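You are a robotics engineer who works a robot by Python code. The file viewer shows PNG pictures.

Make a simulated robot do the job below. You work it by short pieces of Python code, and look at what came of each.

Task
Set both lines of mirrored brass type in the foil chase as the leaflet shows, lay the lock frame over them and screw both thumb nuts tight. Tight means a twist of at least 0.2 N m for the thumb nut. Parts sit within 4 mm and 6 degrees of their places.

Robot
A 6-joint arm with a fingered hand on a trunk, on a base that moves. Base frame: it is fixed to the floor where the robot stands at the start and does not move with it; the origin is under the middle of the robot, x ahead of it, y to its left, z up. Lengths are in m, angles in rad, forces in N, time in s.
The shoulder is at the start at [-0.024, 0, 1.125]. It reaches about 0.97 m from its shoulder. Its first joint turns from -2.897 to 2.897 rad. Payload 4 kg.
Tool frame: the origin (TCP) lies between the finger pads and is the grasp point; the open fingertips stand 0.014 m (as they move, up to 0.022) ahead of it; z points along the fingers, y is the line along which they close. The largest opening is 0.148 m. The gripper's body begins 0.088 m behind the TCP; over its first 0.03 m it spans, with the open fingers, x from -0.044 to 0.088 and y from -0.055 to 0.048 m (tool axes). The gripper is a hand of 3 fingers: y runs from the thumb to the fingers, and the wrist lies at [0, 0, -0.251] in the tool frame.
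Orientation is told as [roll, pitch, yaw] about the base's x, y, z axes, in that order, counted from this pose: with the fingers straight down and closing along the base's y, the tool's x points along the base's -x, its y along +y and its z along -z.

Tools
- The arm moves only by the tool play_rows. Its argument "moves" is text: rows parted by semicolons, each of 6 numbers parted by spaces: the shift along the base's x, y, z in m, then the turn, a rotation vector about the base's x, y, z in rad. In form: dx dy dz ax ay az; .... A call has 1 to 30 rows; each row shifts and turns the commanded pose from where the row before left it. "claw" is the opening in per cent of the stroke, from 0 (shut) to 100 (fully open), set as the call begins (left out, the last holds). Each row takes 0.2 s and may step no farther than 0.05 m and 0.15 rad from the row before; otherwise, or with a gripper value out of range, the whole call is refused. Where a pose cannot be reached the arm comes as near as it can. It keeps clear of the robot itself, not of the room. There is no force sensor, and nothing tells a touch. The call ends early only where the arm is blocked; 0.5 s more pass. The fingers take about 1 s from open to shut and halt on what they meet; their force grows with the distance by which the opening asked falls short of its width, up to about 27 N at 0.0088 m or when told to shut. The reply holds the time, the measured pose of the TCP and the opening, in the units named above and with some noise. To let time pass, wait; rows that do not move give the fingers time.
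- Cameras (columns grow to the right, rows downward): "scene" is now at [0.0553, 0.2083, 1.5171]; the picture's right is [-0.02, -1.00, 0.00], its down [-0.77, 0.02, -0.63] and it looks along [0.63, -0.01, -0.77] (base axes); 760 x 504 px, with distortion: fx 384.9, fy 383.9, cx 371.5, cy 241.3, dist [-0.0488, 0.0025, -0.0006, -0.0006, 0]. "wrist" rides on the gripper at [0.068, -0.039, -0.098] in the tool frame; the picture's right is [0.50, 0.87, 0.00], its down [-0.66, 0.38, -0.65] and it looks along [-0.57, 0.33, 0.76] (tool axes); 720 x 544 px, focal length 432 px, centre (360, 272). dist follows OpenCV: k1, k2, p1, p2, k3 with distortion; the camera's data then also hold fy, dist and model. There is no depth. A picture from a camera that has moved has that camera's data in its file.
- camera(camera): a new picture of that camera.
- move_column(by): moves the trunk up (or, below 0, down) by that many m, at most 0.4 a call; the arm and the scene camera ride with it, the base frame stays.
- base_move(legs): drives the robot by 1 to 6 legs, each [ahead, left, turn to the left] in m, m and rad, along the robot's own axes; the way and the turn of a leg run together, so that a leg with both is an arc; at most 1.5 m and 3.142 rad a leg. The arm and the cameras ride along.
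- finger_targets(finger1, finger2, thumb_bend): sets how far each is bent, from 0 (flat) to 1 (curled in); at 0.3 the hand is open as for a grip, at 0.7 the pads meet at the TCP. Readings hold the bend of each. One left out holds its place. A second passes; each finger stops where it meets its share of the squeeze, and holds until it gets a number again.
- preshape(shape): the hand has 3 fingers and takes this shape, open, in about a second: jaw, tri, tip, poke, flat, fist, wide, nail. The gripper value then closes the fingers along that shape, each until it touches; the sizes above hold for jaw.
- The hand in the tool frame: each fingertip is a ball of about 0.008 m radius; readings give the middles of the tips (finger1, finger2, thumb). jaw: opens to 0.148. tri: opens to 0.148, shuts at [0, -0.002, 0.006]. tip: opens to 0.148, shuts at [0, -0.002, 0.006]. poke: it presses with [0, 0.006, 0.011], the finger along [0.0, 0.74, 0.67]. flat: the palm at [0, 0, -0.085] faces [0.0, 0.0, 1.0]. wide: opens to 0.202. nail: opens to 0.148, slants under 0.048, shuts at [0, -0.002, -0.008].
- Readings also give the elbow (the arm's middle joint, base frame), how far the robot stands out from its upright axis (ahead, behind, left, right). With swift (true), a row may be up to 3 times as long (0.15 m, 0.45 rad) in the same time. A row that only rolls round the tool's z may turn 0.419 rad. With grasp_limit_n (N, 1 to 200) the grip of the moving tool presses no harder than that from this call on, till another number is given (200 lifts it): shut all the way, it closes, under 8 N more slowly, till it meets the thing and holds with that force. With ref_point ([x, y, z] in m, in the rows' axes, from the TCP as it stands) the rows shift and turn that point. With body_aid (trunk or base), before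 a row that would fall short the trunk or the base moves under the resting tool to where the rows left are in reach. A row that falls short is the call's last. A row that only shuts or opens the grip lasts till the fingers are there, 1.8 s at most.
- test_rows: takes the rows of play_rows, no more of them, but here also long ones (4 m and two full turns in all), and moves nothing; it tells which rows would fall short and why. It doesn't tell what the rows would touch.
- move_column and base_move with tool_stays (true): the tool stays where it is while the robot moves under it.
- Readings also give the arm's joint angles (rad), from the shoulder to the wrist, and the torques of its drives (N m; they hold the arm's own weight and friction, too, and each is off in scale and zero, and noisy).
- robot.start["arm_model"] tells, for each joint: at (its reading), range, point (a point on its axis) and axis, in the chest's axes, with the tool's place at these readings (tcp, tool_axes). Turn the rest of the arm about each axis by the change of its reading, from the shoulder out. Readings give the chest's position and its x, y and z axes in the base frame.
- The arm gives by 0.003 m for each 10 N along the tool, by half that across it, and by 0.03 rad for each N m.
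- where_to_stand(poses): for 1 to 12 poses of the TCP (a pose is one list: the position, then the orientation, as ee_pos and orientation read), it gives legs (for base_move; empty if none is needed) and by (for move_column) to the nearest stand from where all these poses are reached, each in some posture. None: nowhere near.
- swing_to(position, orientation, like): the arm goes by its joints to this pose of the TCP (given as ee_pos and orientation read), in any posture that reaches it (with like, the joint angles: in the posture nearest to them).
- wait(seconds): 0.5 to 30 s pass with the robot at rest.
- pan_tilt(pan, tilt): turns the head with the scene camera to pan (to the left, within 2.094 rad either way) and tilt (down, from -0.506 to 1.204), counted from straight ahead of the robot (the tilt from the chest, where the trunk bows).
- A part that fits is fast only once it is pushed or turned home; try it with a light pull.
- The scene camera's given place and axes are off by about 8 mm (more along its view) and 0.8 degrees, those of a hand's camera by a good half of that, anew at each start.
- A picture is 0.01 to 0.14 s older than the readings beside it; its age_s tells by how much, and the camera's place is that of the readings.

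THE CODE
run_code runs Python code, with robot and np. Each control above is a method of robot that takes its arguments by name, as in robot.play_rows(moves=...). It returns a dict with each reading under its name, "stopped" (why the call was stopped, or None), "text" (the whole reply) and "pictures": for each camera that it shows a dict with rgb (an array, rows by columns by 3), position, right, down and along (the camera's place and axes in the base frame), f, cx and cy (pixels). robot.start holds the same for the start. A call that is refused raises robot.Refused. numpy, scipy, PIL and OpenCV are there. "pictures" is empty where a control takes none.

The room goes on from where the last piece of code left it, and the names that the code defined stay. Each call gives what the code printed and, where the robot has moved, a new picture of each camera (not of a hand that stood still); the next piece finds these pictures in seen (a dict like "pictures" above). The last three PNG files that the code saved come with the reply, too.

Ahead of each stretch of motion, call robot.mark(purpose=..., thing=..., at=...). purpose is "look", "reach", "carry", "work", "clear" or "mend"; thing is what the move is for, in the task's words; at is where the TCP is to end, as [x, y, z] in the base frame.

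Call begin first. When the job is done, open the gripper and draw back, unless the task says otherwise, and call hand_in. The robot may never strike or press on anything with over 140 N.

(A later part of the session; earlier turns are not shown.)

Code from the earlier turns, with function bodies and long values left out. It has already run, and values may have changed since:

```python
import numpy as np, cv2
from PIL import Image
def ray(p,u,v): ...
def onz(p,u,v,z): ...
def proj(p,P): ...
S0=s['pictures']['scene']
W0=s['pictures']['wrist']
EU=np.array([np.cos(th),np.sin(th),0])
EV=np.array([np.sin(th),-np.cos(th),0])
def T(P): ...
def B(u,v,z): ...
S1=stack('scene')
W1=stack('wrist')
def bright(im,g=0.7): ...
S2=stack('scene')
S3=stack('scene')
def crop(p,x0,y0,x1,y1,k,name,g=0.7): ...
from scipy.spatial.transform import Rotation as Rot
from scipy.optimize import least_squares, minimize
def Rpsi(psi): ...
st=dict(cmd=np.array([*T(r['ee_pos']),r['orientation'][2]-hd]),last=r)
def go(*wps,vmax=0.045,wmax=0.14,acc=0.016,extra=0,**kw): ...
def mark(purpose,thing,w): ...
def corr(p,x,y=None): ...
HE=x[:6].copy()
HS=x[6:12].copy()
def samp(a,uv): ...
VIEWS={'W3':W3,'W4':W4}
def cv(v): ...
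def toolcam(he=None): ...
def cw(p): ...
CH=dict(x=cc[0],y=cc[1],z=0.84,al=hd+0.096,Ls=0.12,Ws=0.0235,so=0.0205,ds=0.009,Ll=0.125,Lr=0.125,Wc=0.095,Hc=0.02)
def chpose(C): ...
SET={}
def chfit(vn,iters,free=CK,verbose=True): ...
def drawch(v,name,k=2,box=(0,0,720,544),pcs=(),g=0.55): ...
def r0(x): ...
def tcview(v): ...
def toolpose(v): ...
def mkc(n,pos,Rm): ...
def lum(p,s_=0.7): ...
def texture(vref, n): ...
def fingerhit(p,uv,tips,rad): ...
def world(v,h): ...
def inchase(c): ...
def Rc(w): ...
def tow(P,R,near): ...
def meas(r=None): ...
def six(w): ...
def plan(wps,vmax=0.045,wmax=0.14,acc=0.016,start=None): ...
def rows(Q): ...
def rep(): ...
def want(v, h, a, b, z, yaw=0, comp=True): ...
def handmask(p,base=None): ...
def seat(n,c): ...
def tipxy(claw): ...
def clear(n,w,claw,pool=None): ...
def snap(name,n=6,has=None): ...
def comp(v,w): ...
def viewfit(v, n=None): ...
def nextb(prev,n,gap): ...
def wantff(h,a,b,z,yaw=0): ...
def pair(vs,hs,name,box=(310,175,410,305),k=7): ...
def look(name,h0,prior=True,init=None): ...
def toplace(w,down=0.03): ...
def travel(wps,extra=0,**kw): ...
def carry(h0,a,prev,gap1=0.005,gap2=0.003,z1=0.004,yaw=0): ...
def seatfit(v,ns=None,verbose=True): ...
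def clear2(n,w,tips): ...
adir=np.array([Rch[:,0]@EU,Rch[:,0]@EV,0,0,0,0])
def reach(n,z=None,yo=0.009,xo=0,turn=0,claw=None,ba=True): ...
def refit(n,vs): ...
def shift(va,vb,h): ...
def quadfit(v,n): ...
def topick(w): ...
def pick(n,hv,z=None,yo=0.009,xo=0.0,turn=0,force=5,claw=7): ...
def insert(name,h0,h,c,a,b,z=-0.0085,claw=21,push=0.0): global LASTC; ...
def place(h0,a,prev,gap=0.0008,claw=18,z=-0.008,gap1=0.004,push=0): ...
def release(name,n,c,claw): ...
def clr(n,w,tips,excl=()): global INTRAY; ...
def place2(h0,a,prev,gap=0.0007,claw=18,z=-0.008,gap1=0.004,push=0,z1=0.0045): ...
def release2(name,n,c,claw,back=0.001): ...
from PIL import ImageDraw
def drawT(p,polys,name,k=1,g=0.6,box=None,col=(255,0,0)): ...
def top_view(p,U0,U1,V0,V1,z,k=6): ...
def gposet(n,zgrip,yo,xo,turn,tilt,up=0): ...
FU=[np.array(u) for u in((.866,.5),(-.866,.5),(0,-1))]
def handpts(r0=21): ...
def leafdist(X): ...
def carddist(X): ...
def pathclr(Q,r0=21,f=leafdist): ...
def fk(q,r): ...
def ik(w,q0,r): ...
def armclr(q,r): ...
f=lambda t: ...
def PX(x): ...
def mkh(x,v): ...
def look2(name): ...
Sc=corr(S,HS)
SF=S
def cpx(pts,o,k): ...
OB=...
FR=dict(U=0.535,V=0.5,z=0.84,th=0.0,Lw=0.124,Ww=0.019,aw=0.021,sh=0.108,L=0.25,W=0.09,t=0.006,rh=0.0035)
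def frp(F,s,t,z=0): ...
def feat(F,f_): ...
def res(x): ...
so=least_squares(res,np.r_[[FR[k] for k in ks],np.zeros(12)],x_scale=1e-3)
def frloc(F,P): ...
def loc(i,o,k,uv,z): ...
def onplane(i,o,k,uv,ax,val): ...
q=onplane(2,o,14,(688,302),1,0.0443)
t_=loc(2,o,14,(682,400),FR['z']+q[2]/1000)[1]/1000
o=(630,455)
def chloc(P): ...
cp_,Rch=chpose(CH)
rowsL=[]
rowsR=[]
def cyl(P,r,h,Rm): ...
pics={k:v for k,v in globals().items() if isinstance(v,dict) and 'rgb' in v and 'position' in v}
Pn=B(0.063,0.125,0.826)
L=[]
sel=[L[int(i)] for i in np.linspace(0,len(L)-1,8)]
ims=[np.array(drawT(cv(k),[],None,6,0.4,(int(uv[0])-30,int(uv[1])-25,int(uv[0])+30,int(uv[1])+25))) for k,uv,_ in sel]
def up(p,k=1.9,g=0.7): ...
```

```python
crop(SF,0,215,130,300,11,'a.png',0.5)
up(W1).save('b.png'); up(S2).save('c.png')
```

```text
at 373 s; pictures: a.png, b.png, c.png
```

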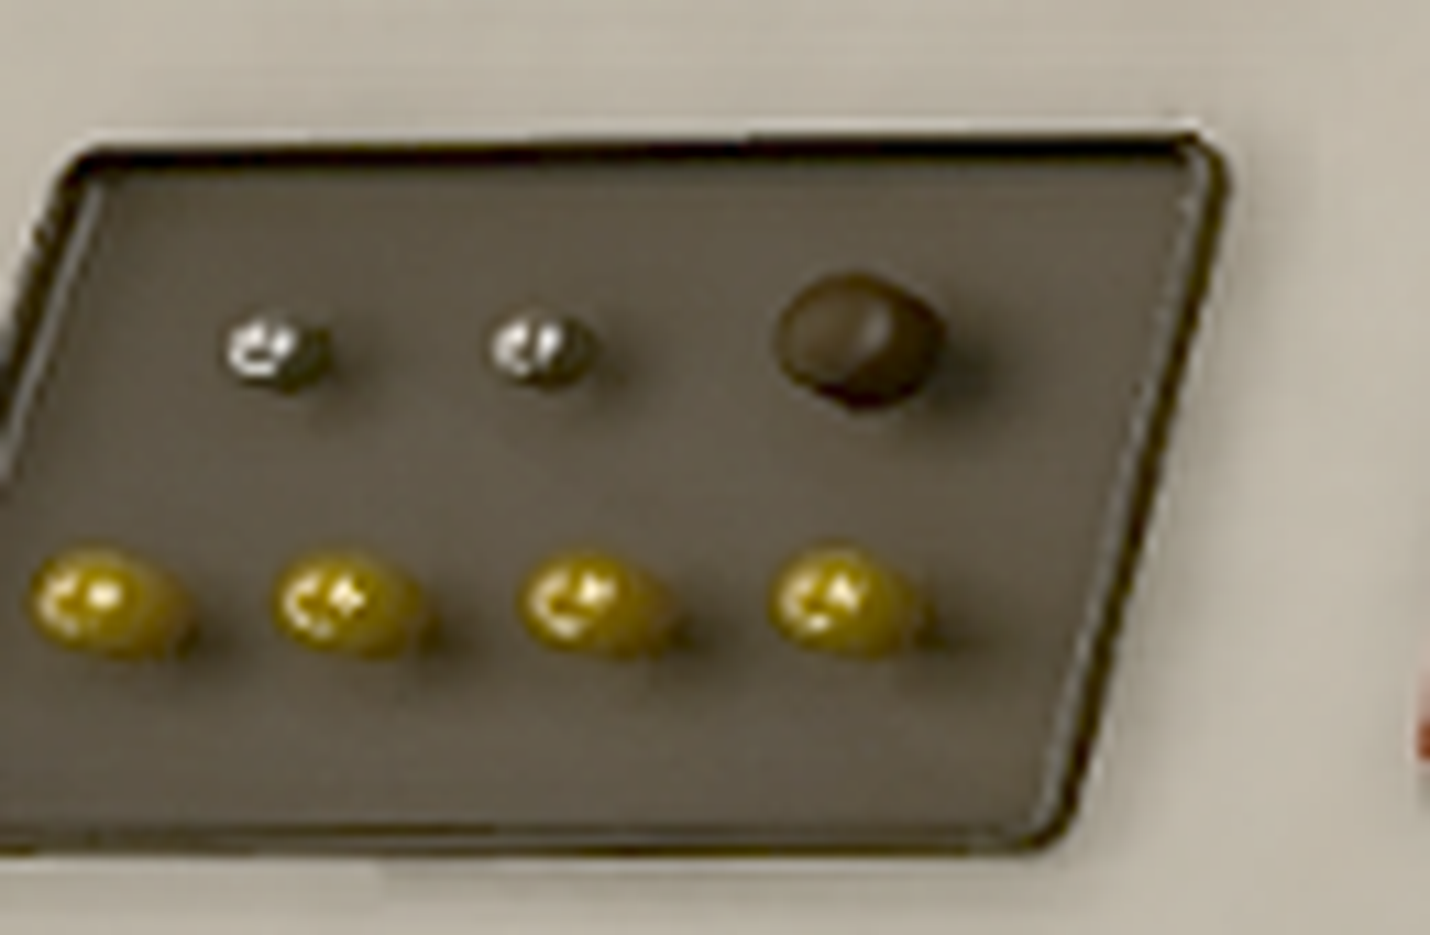

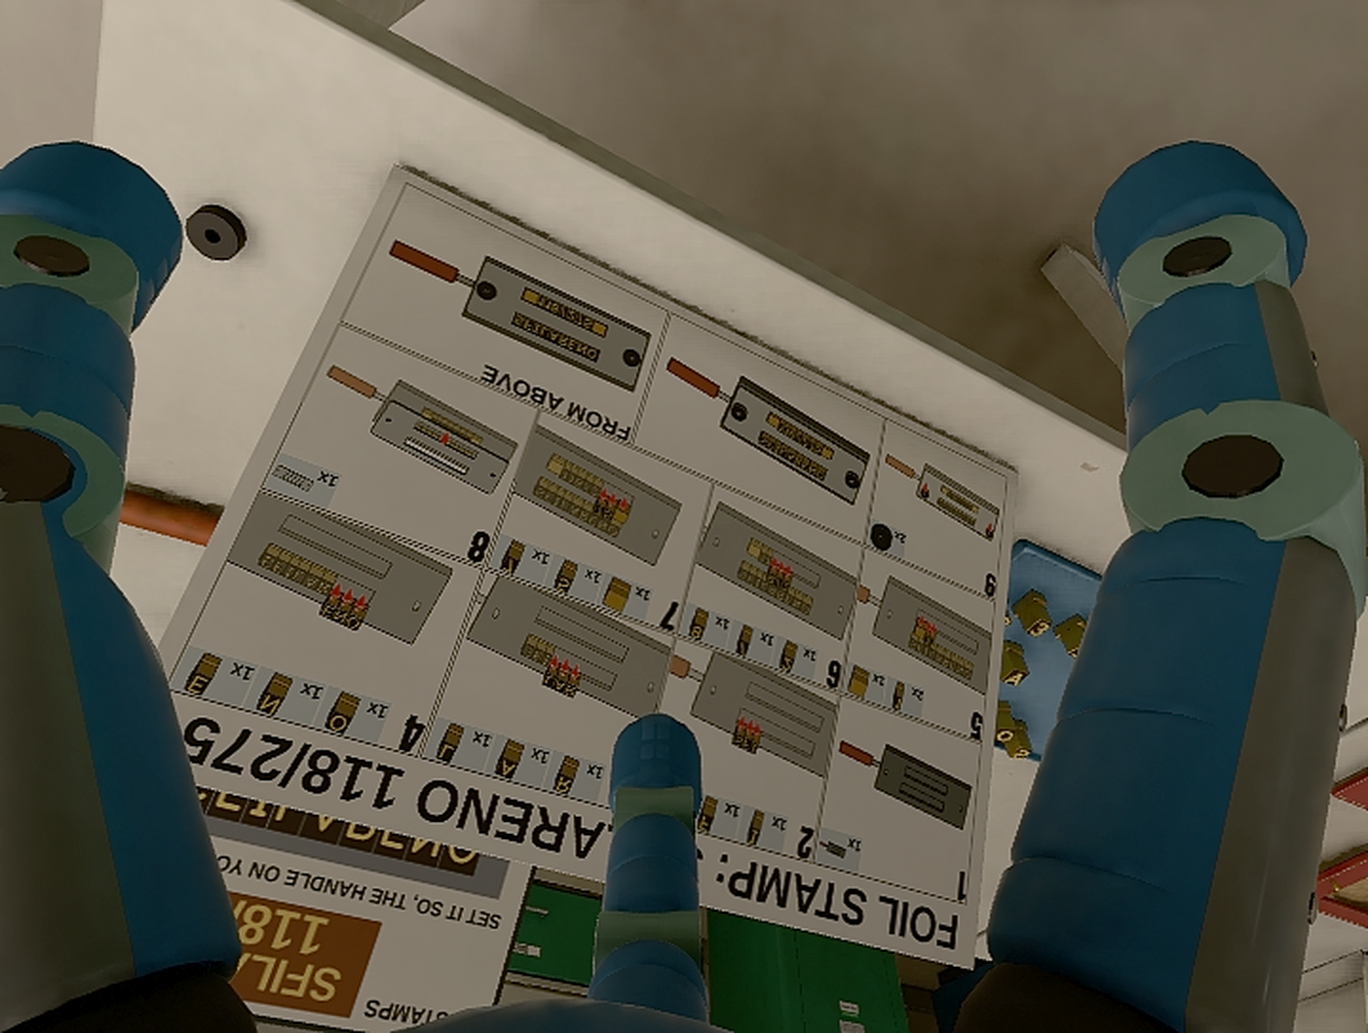

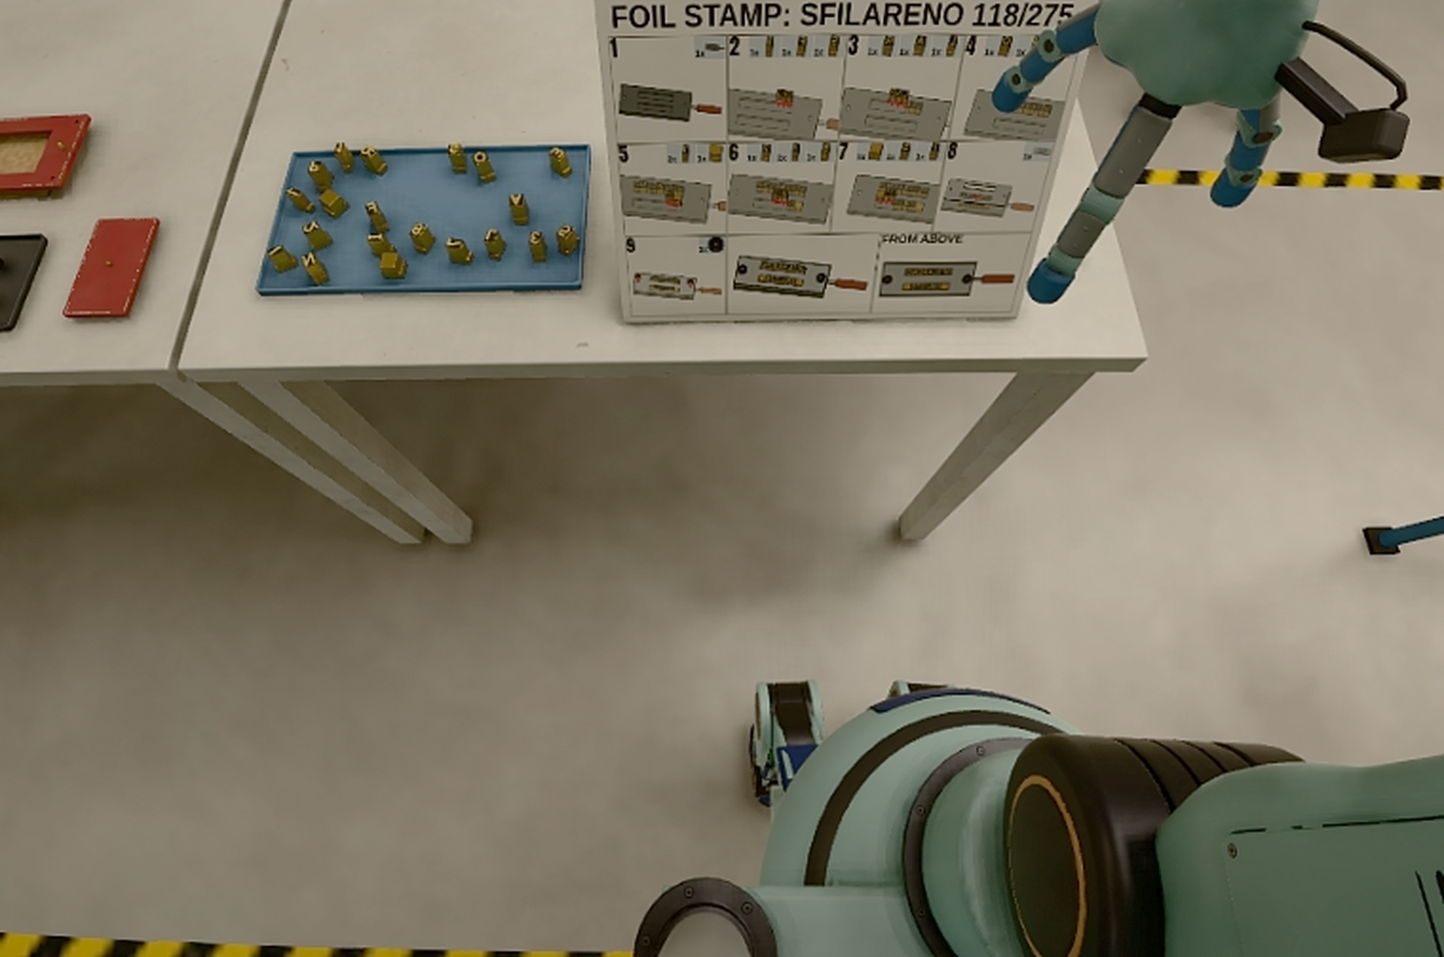

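```python
us=np.arange(1.06,-0.03,-0.004); vs=np.arange(0.70,-0.03,-0.004); UU,VV=np.meshgrid(us,vs); ZZ=np.full(UU.shape,0.826)
XX=(B(0,0,0.826)+UU[...,None]*EU+VV[...,None]*EV).reshape(-1,3); TT=np.stack([UU,VV,ZZ],-1).reshape(-1,3)
def blocked(o,TT):
    bl=np.zeros(len(TT),bool); D=TT-o
    for (a,b,u0,u1) in(((0.028,0.82),(0.185,1.087),0.125,0.56),((0.452,0.82),(0.57,1.047),0.085,0.412)):
        a=np.array(a);b=np.array(b); n=np.array([0,-(b-a)[1],(b-a)[0]]); t=((np.r_[0,a]-o)@n)/(D@n); X=o+D*t[:,None]
        bl|=(t>0)&(t<1)&(X[:,0]>u0)&(X[:,0]<u1)&(X[:,2]>0.82)&(X[:,2]<b[1])
    for u in(0.235,0.45):
        t=(u-o[0])/D[:,0]; X=o+D*t[:,None]; h_=(X[:,2]-0.82)/0.21
        bl|=(t>0)&(t<1)&(h_>0)&(h_<1)&(X[:,1]>0.028+0.125*h_)&(X[:,1]<0.205-0.05*h_)
    return bl
cnt=np.zeros(len(TT)); allv=[cv(k) for k in VIEWS]+[corr(v,HS) for v in(S0,S1,S2,S3,SF)]+[corr(W1,HE)]
for p in allv:
    uv=proj(p,XX); H_,W_=p['rgb'].shape[:2]; dep=(XX-p['position'])@p['along']
    ok=(dep>0.05)&(uv[:,0]>1)&(uv[:,0]<W_-2)&(uv[:,1]>1)&(uv[:,1]<H_-2)&~blocked(np.array(T(p['position'])),TT)
    iu=np.clip(uv[:,0],0,W_-1).astype(int); iv=np.clip(uv[:,1],0,H_-1).astype(int); c=p['rgb'][iv,iu].astype(float)
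    if W_==720:
        hm=handmask(p); ok&=~(hm[iv,iu]>0) if hm.mean()<0.5 else (hm[iv,iu]>0)
    tl=(c[:,0]>c[:,1])&(c[:,1]>c[:,2])&(c[:,2]>0.62*c[:,0])&(c[:,0]>45)
    cnt+=ok&tl
im=np.zeros((*UU.shape,3),np.uint8); C=cnt.reshape(UU.shape); im[C>0]=(120,120,120); im[C>2]=(230,230,230)
im=Image.fromarray(im).resize((UU.shape[1]*5,UU.shape[0]*5),0); dr=ImageDraw.Draw(im)
for u in np.arange(0,1.05,.1): dr.line([((1.06-u)*1250,0),((1.06-u)*1250,1000)],fill=(255,0,0)); dr.text(((1.06-u)*1250+2,2),'%.1f'%u,fill=(0,200,255))
for v in np.arange(0,.7,.1): dr.line([(0,(0.7-v)*1250),(1400,(0.7-v)*1250)],fill=(255,0,0)); dr.text((2,(0.7-v)*1250),'%.1f'%v,fill=(0,200,255))
im.save('a.png'); print(T(onz(Sc,245,39,0.8197)),T(onz(Sc,520,37,0.8197)))
```

```text
[1.0523 0.6482 0.8197] [0.3861 0.66   0.8197]
at 373 s; pictures: a.png
```

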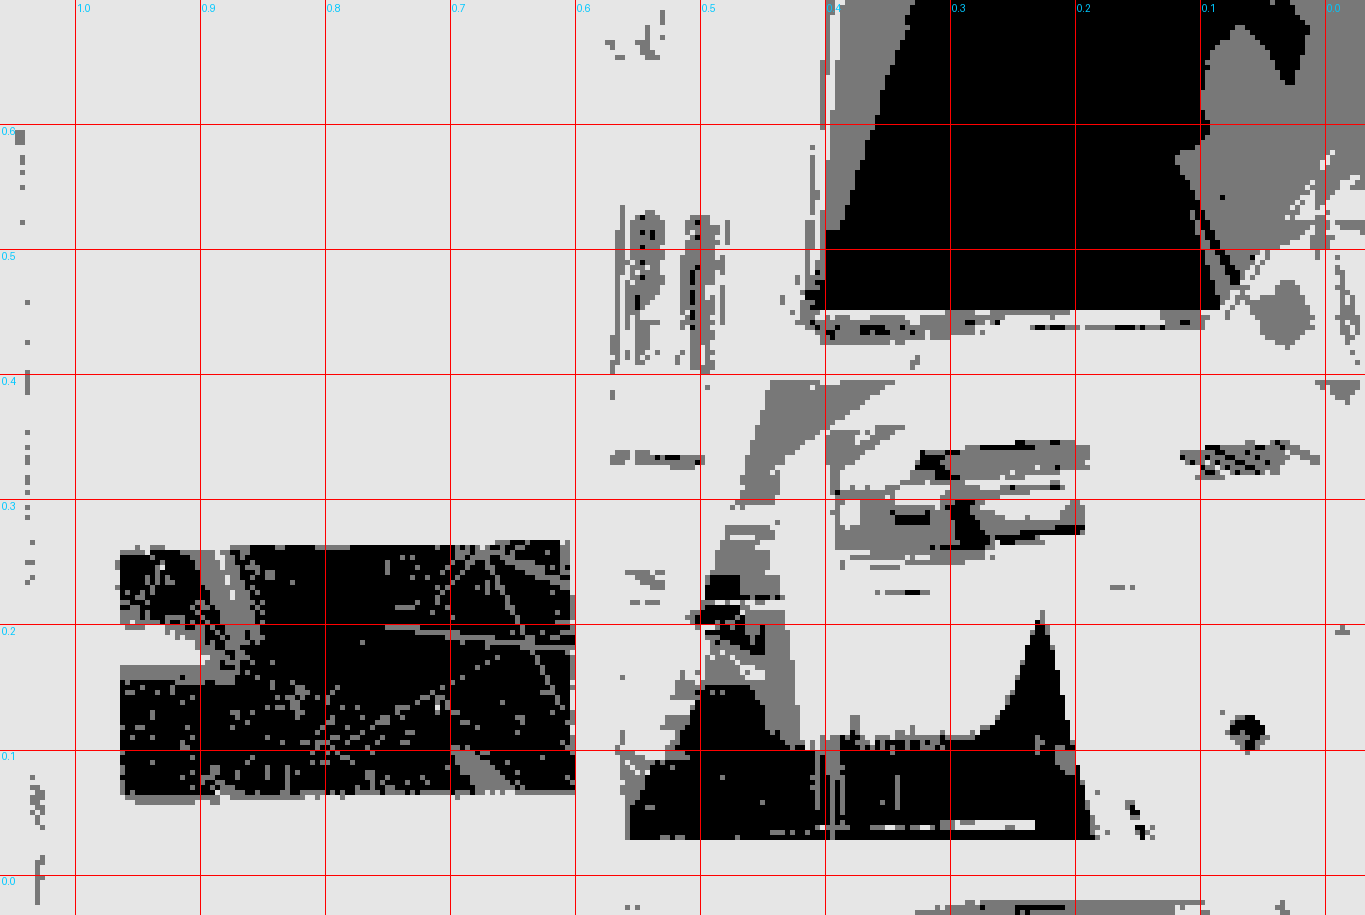

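```python
Pc=np.array([B(u,v,0.826) for u in np.arange(0.02,0.4,0.02) for v in np.arange(0.42,0.65,0.02)]); L=[]
for k in VIEWS:
    p=cv(k); uv=proj(p,Pc); ok=((Pc-p['position'])@p['along']>0.03)&(uv[:,0]>0)&(uv[:,0]<720)&(uv[:,1]>0)&(uv[:,1]<544)
    if ok.sum()>3: L.append((k,int(ok.sum())))
print(L)
up(VIEWS['W8'],1.6,0.55).save('a.png'); up(VIEWS['E1'],1.6,0.55).save('b.png'); crop(S0,500,170,640,290,10,'c.png',0.7)
```

```text
[('W3', 84), ('W8', 13), ('W0', 174), ('W9', 11), ('W10', 11), ('W11', 10), ('W12', 10), ('F4', 10), ('F5', 9), ('F6i', 9), ('F6r', 9), ('I4', 10), ('I5', 10), ('I6i', 9), ('I6r', 10), ('L4', 9), ('L5', 9), ('L5b', 9), ('L6i', 7), ('L6r', 7), ('L7', 7), ('L8', 7), ('L9', 7), ('A4', 7), ('A5', 7), ('A6i', 8), ('A6r', 8), ('R4', 9), ('R5', 7), ('R6i', 7), ('R6r', 7), ('E1', 52), ('E2', 18), ('E3', 17), ('E4', 9), ('E5', 9), ('E6i', 7), ('E6r', 7), ('N4', 7), ('N5', 7), ('N6i', 5), ('N6r', 5), ('O4', 7), ('O5', 6), ('O6i', 5), ('O6r', 5), ('five1', 47), ('five2', 16), ('five3', 16)]
at 373 s; pictures: a.png, b.png, c.png
```

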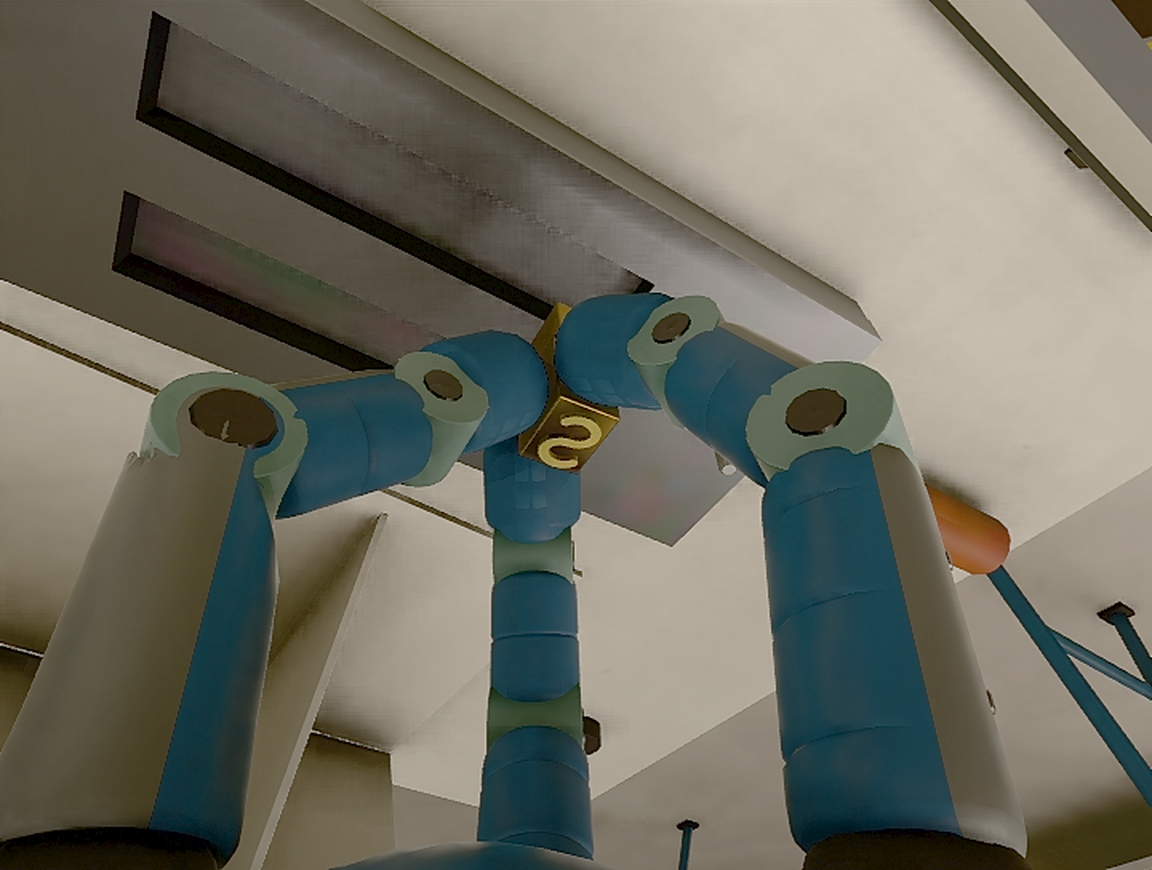

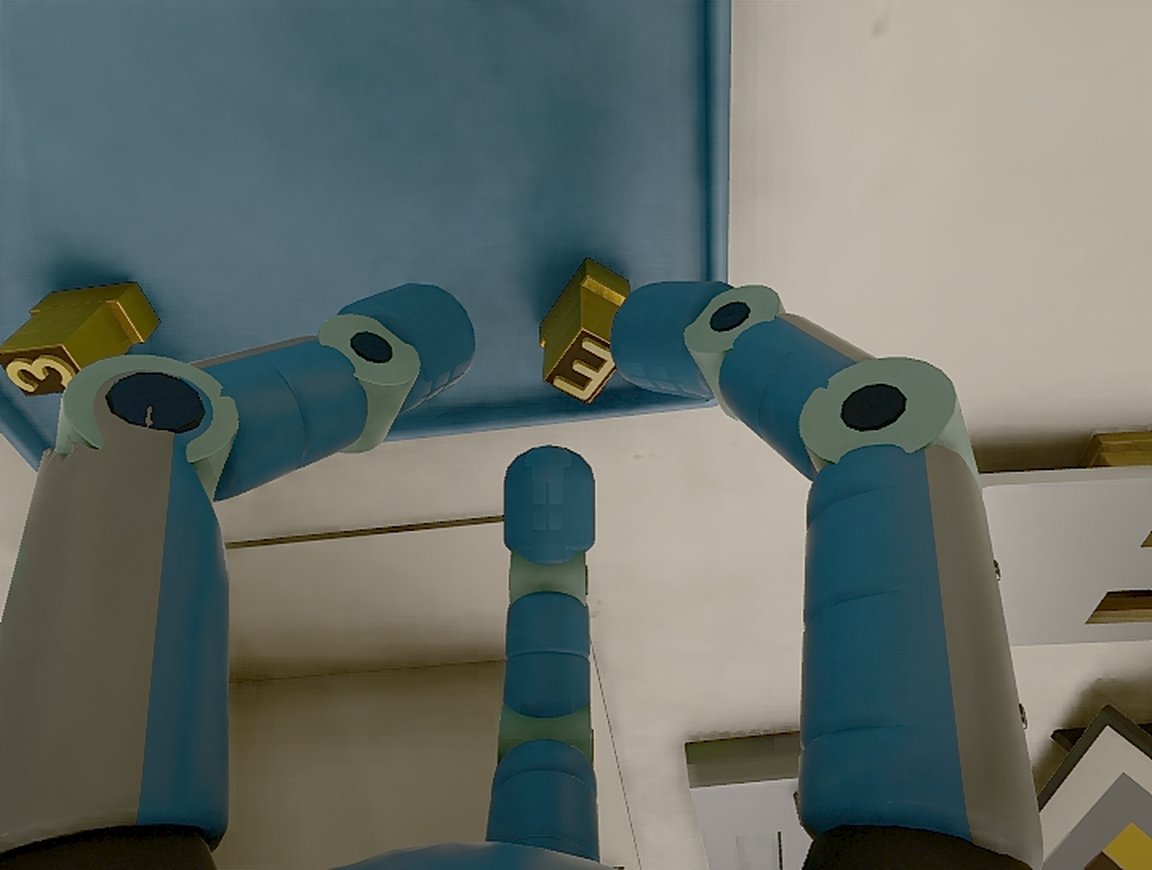

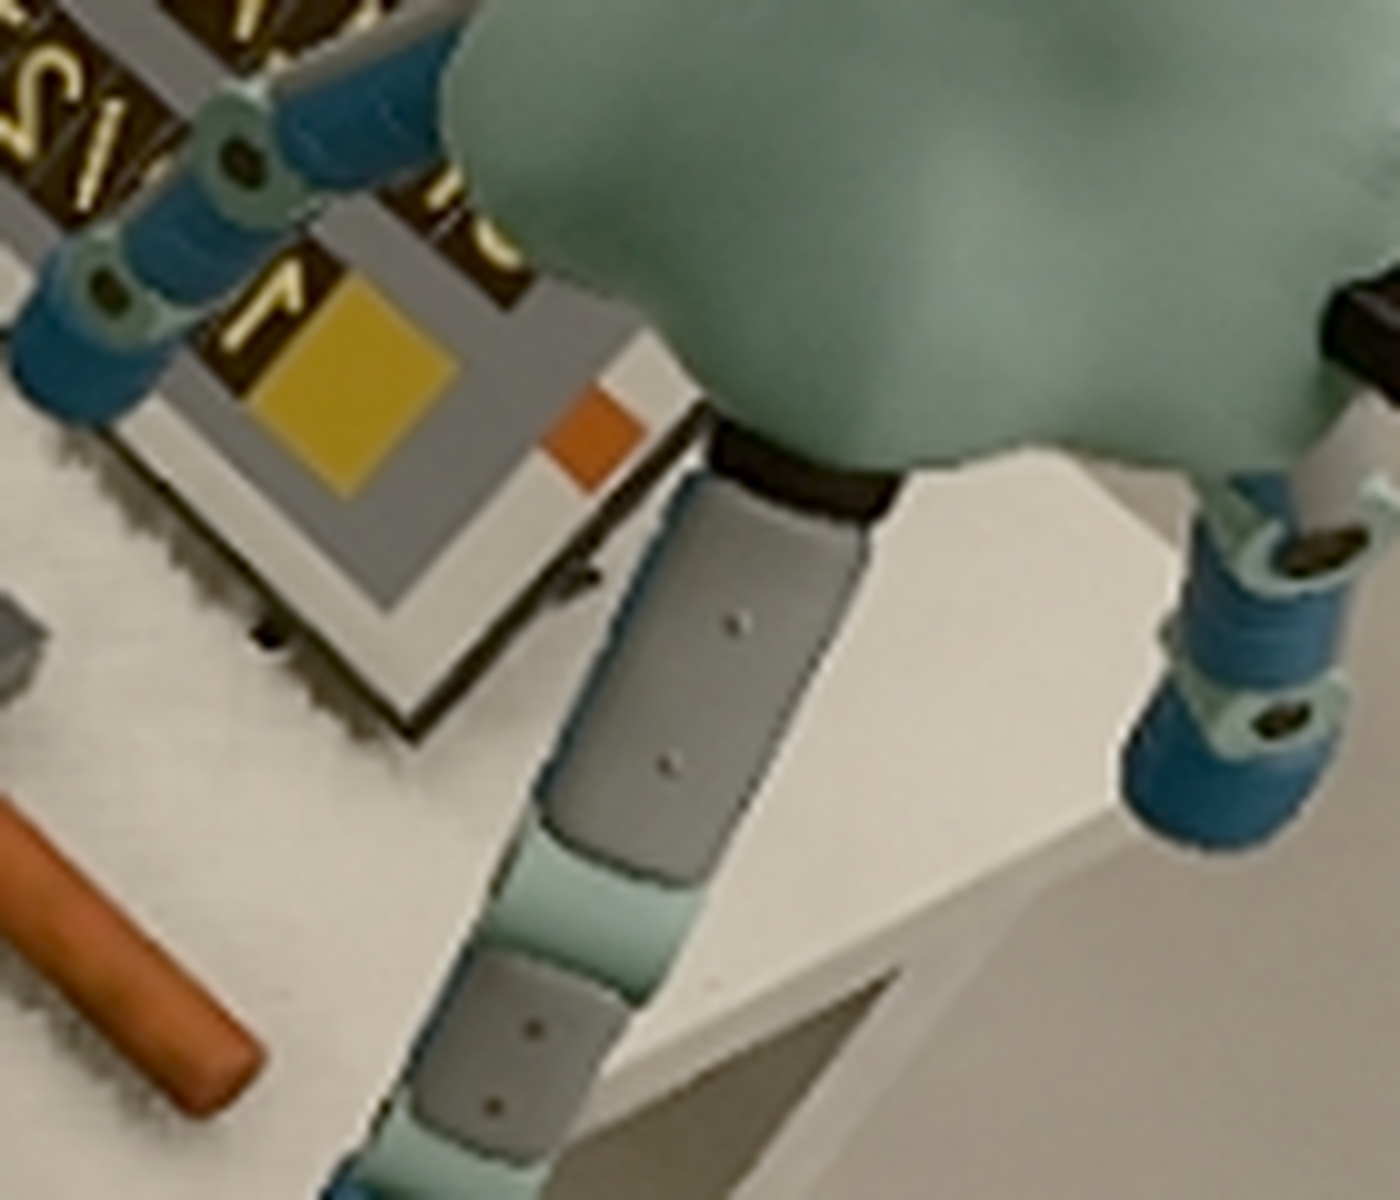

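```python
p=tcview(VIEWS['W0']) if '_f' in VIEWS['W0'] else toolcam()
for uv in [(27,134),(13,245)]:
    o,d=ray(p,*uv); print(uv,np.round((o+(0.011-o[0])/d[0]*d)*1000,1))
c0=st['cmd'].copy(); w=np.array([c0[0]+0.004,c0[1],c0[2]+0.036,-3.07,0,0]); mark('clear','quad',w)
go(c0-adir*0.001+[0,0,0.004,0,0,0],c0-adir*0.001+[0,0,0.02,0,0,0],w,acc=0.012)
look2('T1'); quadfit('T1','Qb'); seatfit('T1'); drawch('T1','a.png',3,(230,60,720,400),list(SET.values()))
```

```text
(27, 134) [ 11.  -77.1 -19.1]
(13, 245) [ 11.  -64.4 -47.7]
t 374.4 at [ 0.3374  0.2882  0.896  -3.0714] err mm [ 1.4  1.2 -0.1] mrad [-1.  3.  1.] w 0.0326 q7 1.068 tips [[22.4, 12.2, 6.4], [-21.1, 11.6, 6.4], [-0.2, -24.9, 5.2]]
T1 view corr [-2.   0.9 -0.2 -6.1 -3.5  1. ]
[-0.67] S a21.2 b-55.00 y1.3 e0.38 [0.42] F a20.7 b-41.78 y0.1 e0.36 [0.41] I a20.7 b-30.61 y-0.3 e0.47 [0.48] L a21.2 b-19.67 y-0.1 e0.43 [0.39] A a20.7 b-5.85 y0.0 e0.34 [0.33] R a21.2 b8.80 y-0.1 e0.31 [0.21] E a20.4 b22.19 y0.6 e0.35 [0.03] N a20.4 b35.74 y-0.4 e0.38 [0.59] O a21.0 b51.13 y0.4 e0.28 | left 2.12
[0.93] Qa a-21.8 b-50.68 y0.1 e0.07 [0.24] one_b a-21.5 b-36.56 y1.0 e0.38 [-0.12] one_a a-21.8 b-27.58 y0.2 e0.41 [0.29] eight a-20.8 b-16.34 y0.6 e0.34 [0.27] slash a-21.6 b-4.68 y-0.1 e0.45 [-0.54] two a-21.4 b6.29 y0.1 e0.39 [0.45] seven a-21.9 b19.32 y0.6 e0.27 [0.10] five a-21.8 b32.43 y-0.5 e0.41 [2.15] Qb a-21.6 b50.86 y1.1 e0.06 | left 0.71
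at 374 s; pictures: scene, wrist, a.png
```

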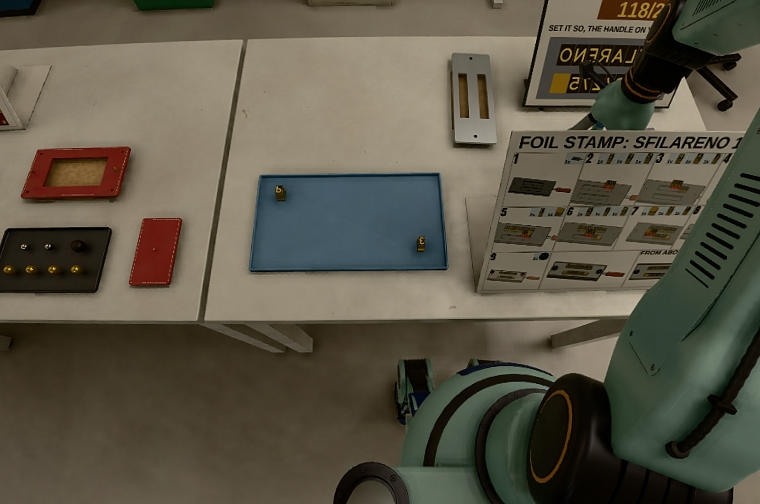

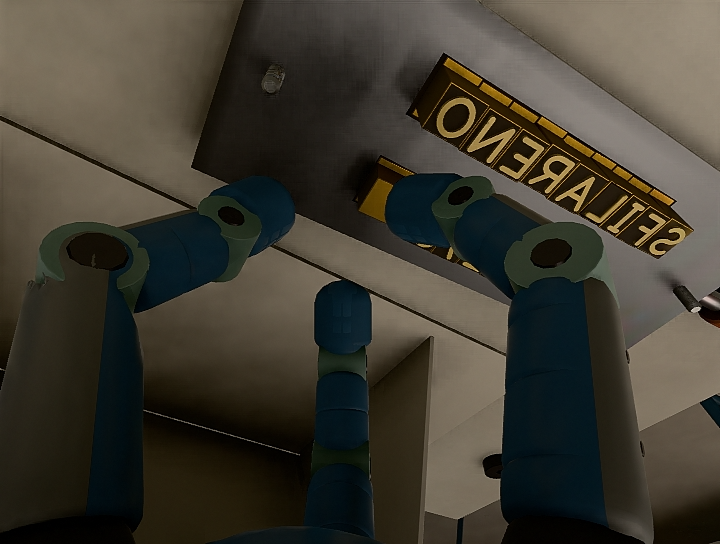

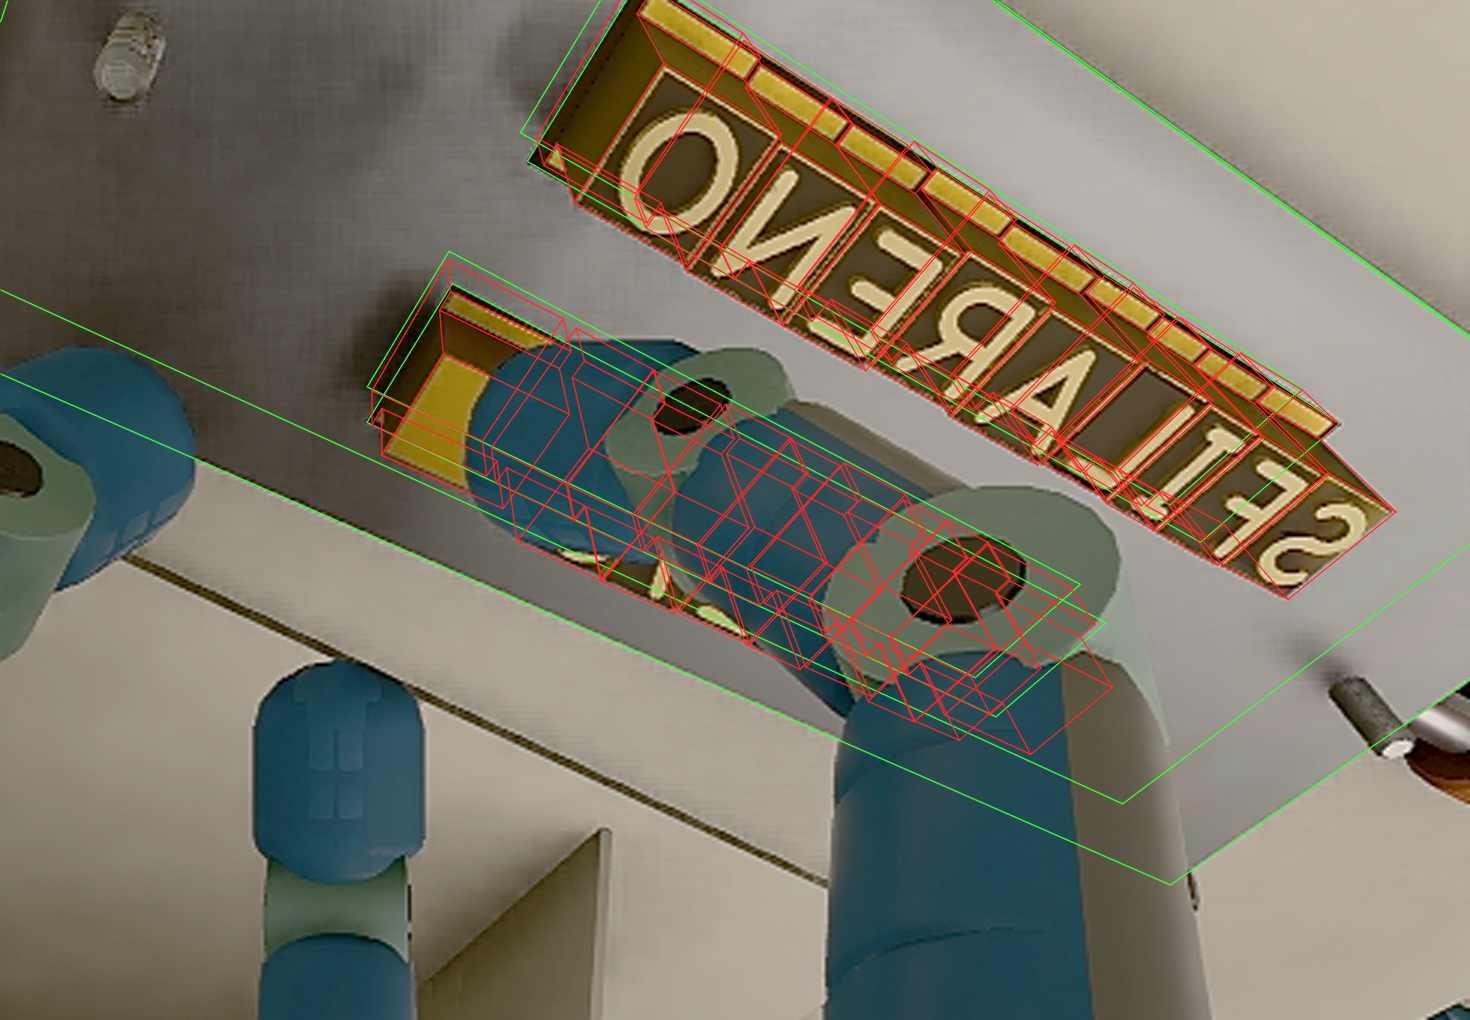

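```python
def handpts(r0=21):
    pts=[]; rj=32.8+(r0-21)*0.725; rk=51+(r0-21)*0.21
    for u in FU:
        for r,z,rad in((r0+2,6,10.3),((r0+2+rj)/2,-6,10.5),(rj,-18,11),((rj+rk)/2,-31,11.5),(rk,-44,13),((rk+40)/2,-62,13),(42,-77,13)): pts.append((*(u*r),z,rad))
    for z in(-100,-120,-140): pts.append((0,0,z,50))
    for z in(-170,-200,-230,-260): pts.append((0,0,z,48))
    pts+= [(82,-42,-115,28),(60,-30,-135,22)]
    return np.array(pts)/1000
def fgrasp(up=0,dz=-0.0015):
    psi=-np.pi+FR['th']; R=Rpsi(psi); P=frp(FR,0,0,dz+up)-R@[0,-0.0167,0.006]; return tow(P,R,psi)
wg=fgrasp(); wh=fgrasp(0.035); c=st['cmd']
wps=[(c[0]+0.05,c[1]+0.015,0.905,c[3]),(0.475,0.37,0.905,-3.15),(wh[0]-0.003,wh[1]-0.02,wh[2]+0.01,wh[3]),wh]
Q=plan(wps,acc=0.012); print(wg,len(Q),min(pathclr(Q,78)),min(pathclr(Q,78,carddist)))
mark('reach','lock frame',wg); travel(wps,claw=95,grasp_limit_n=18)
p=snap('FR1',has=[])
def frlines(F,t=None):
    L,W,Lw,Ww,aw=F['L']/2,F['W']/2,F['Lw']/2,F['Ww']/2,F['aw']; out=[]
    for z in(0,-F['t']):
        out.append([frp(F,a*L,b*W,z) for a,b in((1,1),(1,-1),(-1,-1),(-1,1),(1,1))])
        for sg in(1,-1): out.append([frp(F,a*Lw,sg*aw+b*Ww,z) for a,b in((1,1),(1,-1),(-1,-1),(-1,1),(1,1))])
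    for sg in(1,-1): out.append([frp(F,sg*F['sh']+F['rh']*np.cos(a),F['rh']*np.sin(a)) for a in np.linspace(0,2*np.pi,25)])
    return out
FR['t']=0.0055; drawT(cv('FR1'),frlines(FR),'a.png',2)
```

```text
[ 0.5097  0.4587  0.842  -3.1875  0.      0.    ] 11 (np.float64(51.6), 25) (np.float64(35.5), 0)
rows 10 wmax 0.14
t 376.8 at [ 0.51    0.461   0.8772 -3.1884] err mm [0.2 2.3 0.2] mrad [-1.  1.  1.] w 0.1405 q7 1.59 tips [[67.0, 39.6, 5.4], [-66.5, 38.7, 6.3], [0.2, -77.5, 6.1]]
at 377 s; pictures: scene, wrist, a.png
```

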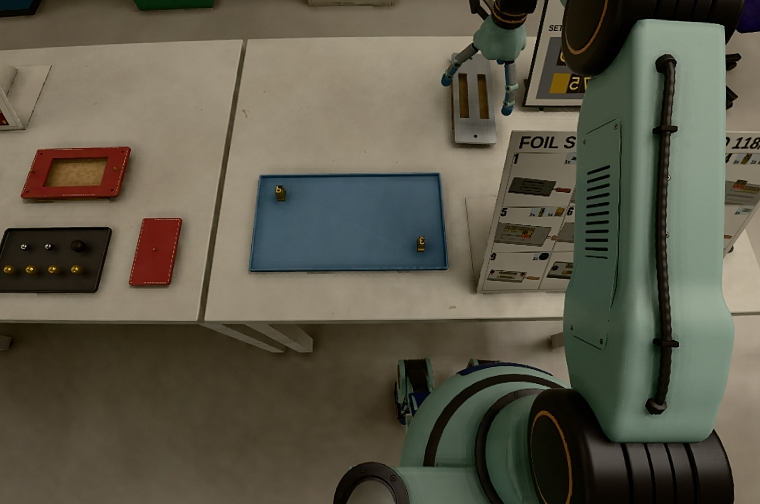

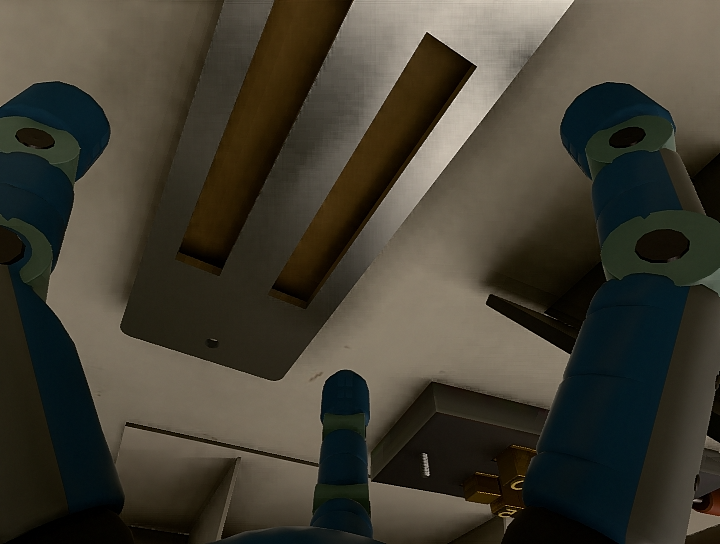

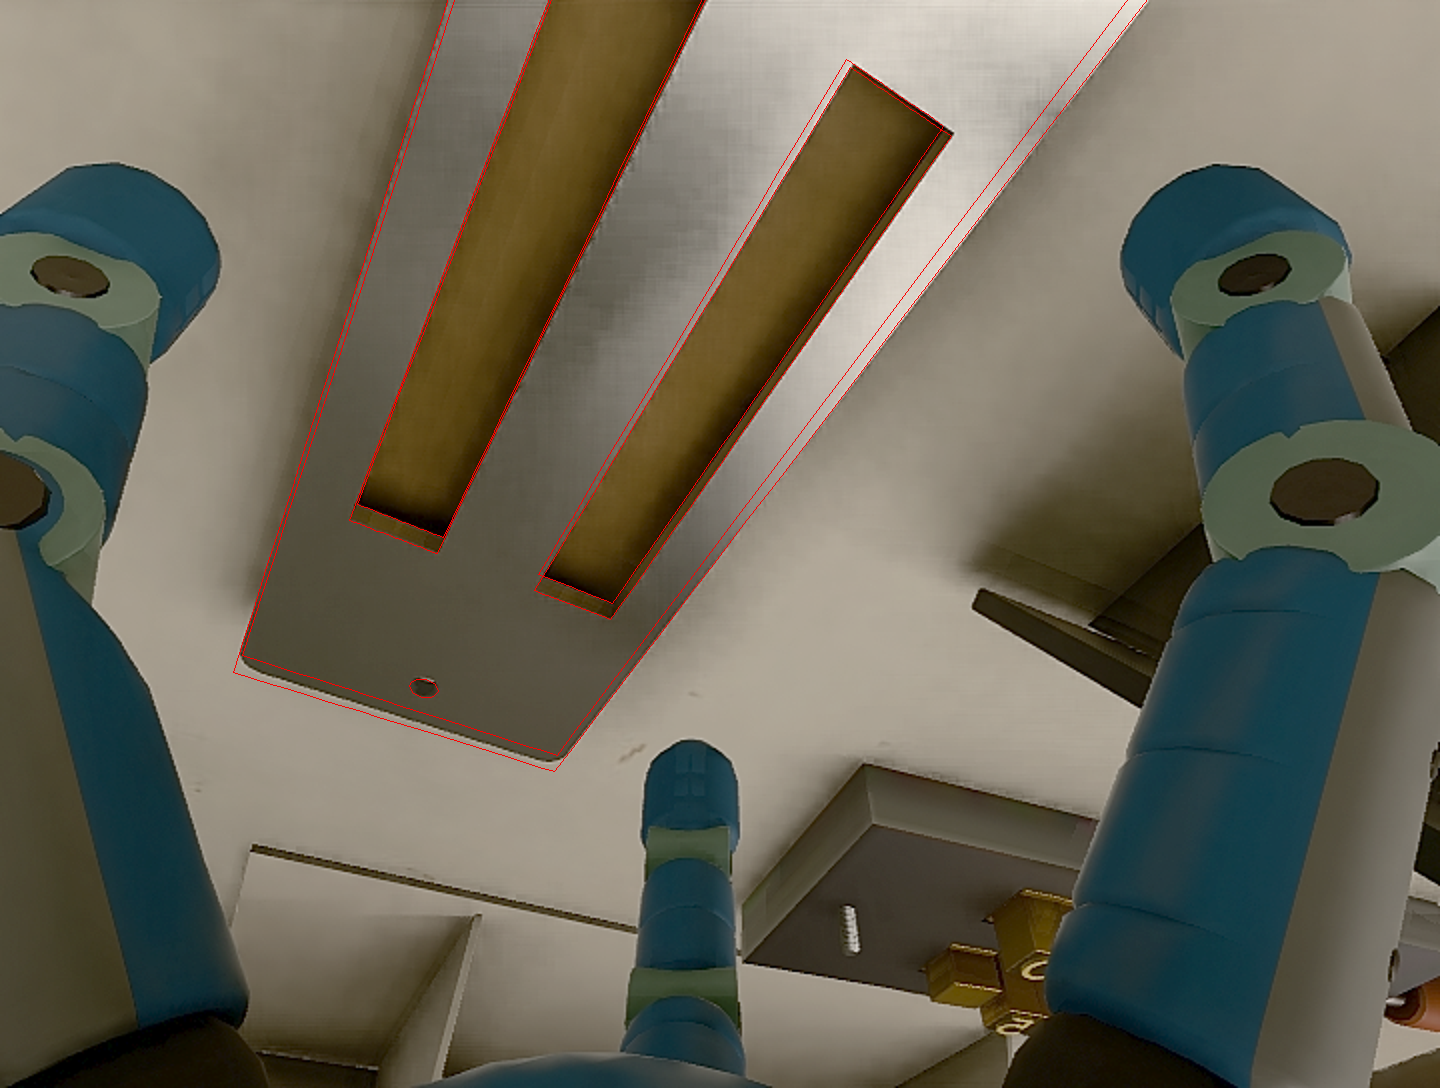

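```python
print('scene ends',loc(3,(435,35),8,(288,149),FR['z']),loc(3,(435,35),8,(326,853),FR['z']),loc(3,(435,35),8,(326,866),FR['z']-0.0055))
def edge_obs(p,X,D,rng,mask=None):
    uv=proj(p,X); t=proj(p,X+D*0.001)-uv; t/=np.linalg.norm(t,axis=1)[:,None]; N=np.stack([t[:,1],-t[:,0]],1)
    ok=(uv[:,0]>rng+4)&(uv[:,0]<715-rng)&(uv[:,1]>rng+4)&(uv[:,1]<539-rng)&((X-p['position'])@p['along']>0.02)
    off=np.arange(-rng-2,rng+2.01,.25); pr=0
    uvc=np.clip(uv,0,[719,543])
    for k in(-1.5,-.5,.5,1.5): pr=pr+samp(p['_f'],uvc[:,None]+off[None,:,None]*N[:,None]+k*t[:,None])/4
    g=np.zeros(pr.shape[:2]); g[:,3:-3]=np.linalg.norm(pr[:,6:]-pr[:,:-6],axis=2)
    sc=g*np.exp(-.5*(off/(rng*0.9))**2); sc[:,np.abs(off)>rng]=0; j=sc.argmax(1); ii=np.arange(len(j))
    w_=g**2*(np.abs(off[None]-off[j][:,None])<=1.01); cen=(w_*off).sum(1)/(w_.sum(1)+1e-9); ok&=g[ii,j]>0.5
    if mask is not None: ok&=~mask[uvc[:,1].astype(int),uvc[:,0].astype(int)]
    return ok,N,uv+cen[:,None]*N
def frpts(F):
    # points on the top edges, in the frame's own axes (s,t,z), with their directions
    L,W,Lw,Ww,aw=F['L']/2,F['W']/2,F['Lw']/2,F['Ww']/2,F['aw']; X=[];D=[]
    def seg(a,b,n): 
        a=np.array(a,float);b=np.array(b,float); X.extend(np.linspace(a,b,n)); D.extend([(b-a)/np.linalg.norm(b-a)]*n)
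    for sg in(1,-1):
        seg((-L+.008,sg*W,0),(L-.008,sg*W,0),60); seg((sg*L,-W+.008,0),(sg*L,W-.008,0),20)
        for e in(1,-1): seg((-Lw+.002,sg*aw+e*Ww,0),(Lw-.002,sg*aw+e*Ww,0),36); seg((e*Lw,sg*aw-Ww+.002,0),(e*Lw,sg*aw+Ww-.002,0),12)
        for a in np.linspace(0,2*np.pi,12,endpoint=False): X.append([sg*F['sh']+F['rh']*np.cos(a),F['rh']*np.sin(a),0]); D.append([-np.sin(a),np.cos(a),0])
    return np.array(X),np.array(D)
def handpix(p,tips,grow=0.0025):
    r0=np.mean(np.hypot(*np.array(tips)[:,:2].T))*1000; H=handpts(r0)[:21].reshape(3,7,4); m=np.zeros((544,720),np.uint8); tc=toolcam()
    for f_ in H:
        for a,b in zip(f_[:-1],f_[1:]):
            for s_ in np.linspace(0,1,5):
                q=a+(b-a)*s_; d=(q[:3]-tc['position'])@tc['along']
                if d>0.01:
                    sph=q[:3]+(q[3]+grow)*SPH; ok=(sph-tc['position'])@tc['along']>0.005; cv2.fillConvexPoly(m,cv2.convexHull(np.clip(proj(tc,sph[ok]),-3000,3000).astype(np.int32)),1)
    m[520:]=1; return m>0
SPH=np.random.RandomState(0).randn(150,3); SPH/=np.linalg.norm(SPH,axis=1)[:,None]
def frfit(v,x0,free=(),rngs=(5,2.5,1.5,1.5),sig=None,verbose=True):
    # pose of the frame in the tool: x[:3] middle of the top face, x[3:6] rotation; frame axes (s,t,up) = tool (x,-y,-z)
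    p=tcview(v); mk=handpix(p,VIEWS[v]['read']['fingertips']); x=np.r_[x0,[FR[k] for k in free]]; Rb=np.diag([1.,-1,-1])
    def pts(x):
        X,D=frpts(dict(FR,**dict(zip(free,x[6:])))); Rm=Rot.from_rotvec(x[3:6]).as_matrix()@Rb; return X@Rm.T+x[:3],D@Rm.T
    for rng in rngs:
        X,D=pts(x); ok,N,TG=edge_obs(p,X,D,rng,mk)
        def res(x):
            e=((proj(p,pts(x)[0][ok])-TG[ok])*N[ok]).sum(1)/0.3; e=np.sign(e)*np.sqrt(2*np.log1p(e*e/2))*0.5
            return e if sig is None else np.r_[e,(x[:6]-x0)/sig]
        so=least_squares(res,x,x_scale=1e-3); x=so.x
    e=((proj(p,pts(x)[0][ok])-TG[ok])*N[ok]).sum(1)
    if verbose: print(v,'frame in tool',np.round(x[:3]*1000,2),'deg',np.round(np.degrees(x[3:6]),2),dict(zip(free,np.round(x[6:]*1000,2))),'n',ok.sum(),'mad %.2f'%np.median(np.abs(e)))
    return dict(x=x[:6],pos=x[:3],R=Rot.from_rotvec(x[3:6]).as_matrix()@Rb,free=dict(zip(free,x[6:])),tg=TG[ok],v=v)
def frdraw(hf,name,k=2,box=(0,0,720,544),extra=()):
    p=tcview(hf['v']); F0=dict(FR,U=0,V=0,z=0,th=0); pl=[[hf['pos']+hf['R']@frloc(F0,P) for P in l] for l in frlines(F0)[:3]+frlines(F0)[6:]]
    im=drawT(p,pl,None,k,0.55,box); dr=ImageDraw.Draw(im)
    for u in (hf['tg']+0.5-box[:2])*k: dr.ellipse([u[0]-1,u[1]-1,u[0]+1,u[1]+1],fill=(0,255,0))
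    if name: im.save(name)
    return im
t_,Rw=toolpose('FR1'); FR['L']=0.244; x0=np.r_[Rw.T@(frp(FR,0,0)-t_),0,0,0]; print(x0)
hf=frfit('FR1',x0); hf2=frfit('FR1',hf['x'],('L','W','Lw','Ww','sh','rh'),(2,1.5,1.5)); frdraw(hf2,'a.png')
```

```text
scene ends [123.5  -1.3   0. ] [-121.5    1.     0. ] [-121.5   -0.4   -5.5]
[-0.0023 -0.0164  0.0397  0.      0.      0.    ]
FR1 frame in tool [ -1.71 -16.31  39.72] deg [-0.02 -0.14  0.12] {} n 280 mad 0.16
FR1 frame in tool [ -2.05 -16.28  40.04] deg [-0.13  0.2   0.04] {'L': np.float64(246.54), 'W': np.float64(86.12), 'Lw': np.float64(124.27), 'Ww': np.float64(19.31), 'sh': np.float64(108.62), 'rh': np.float64(3.33)} n 282 mad 0.07
at 377 s; pictures: a.png
```

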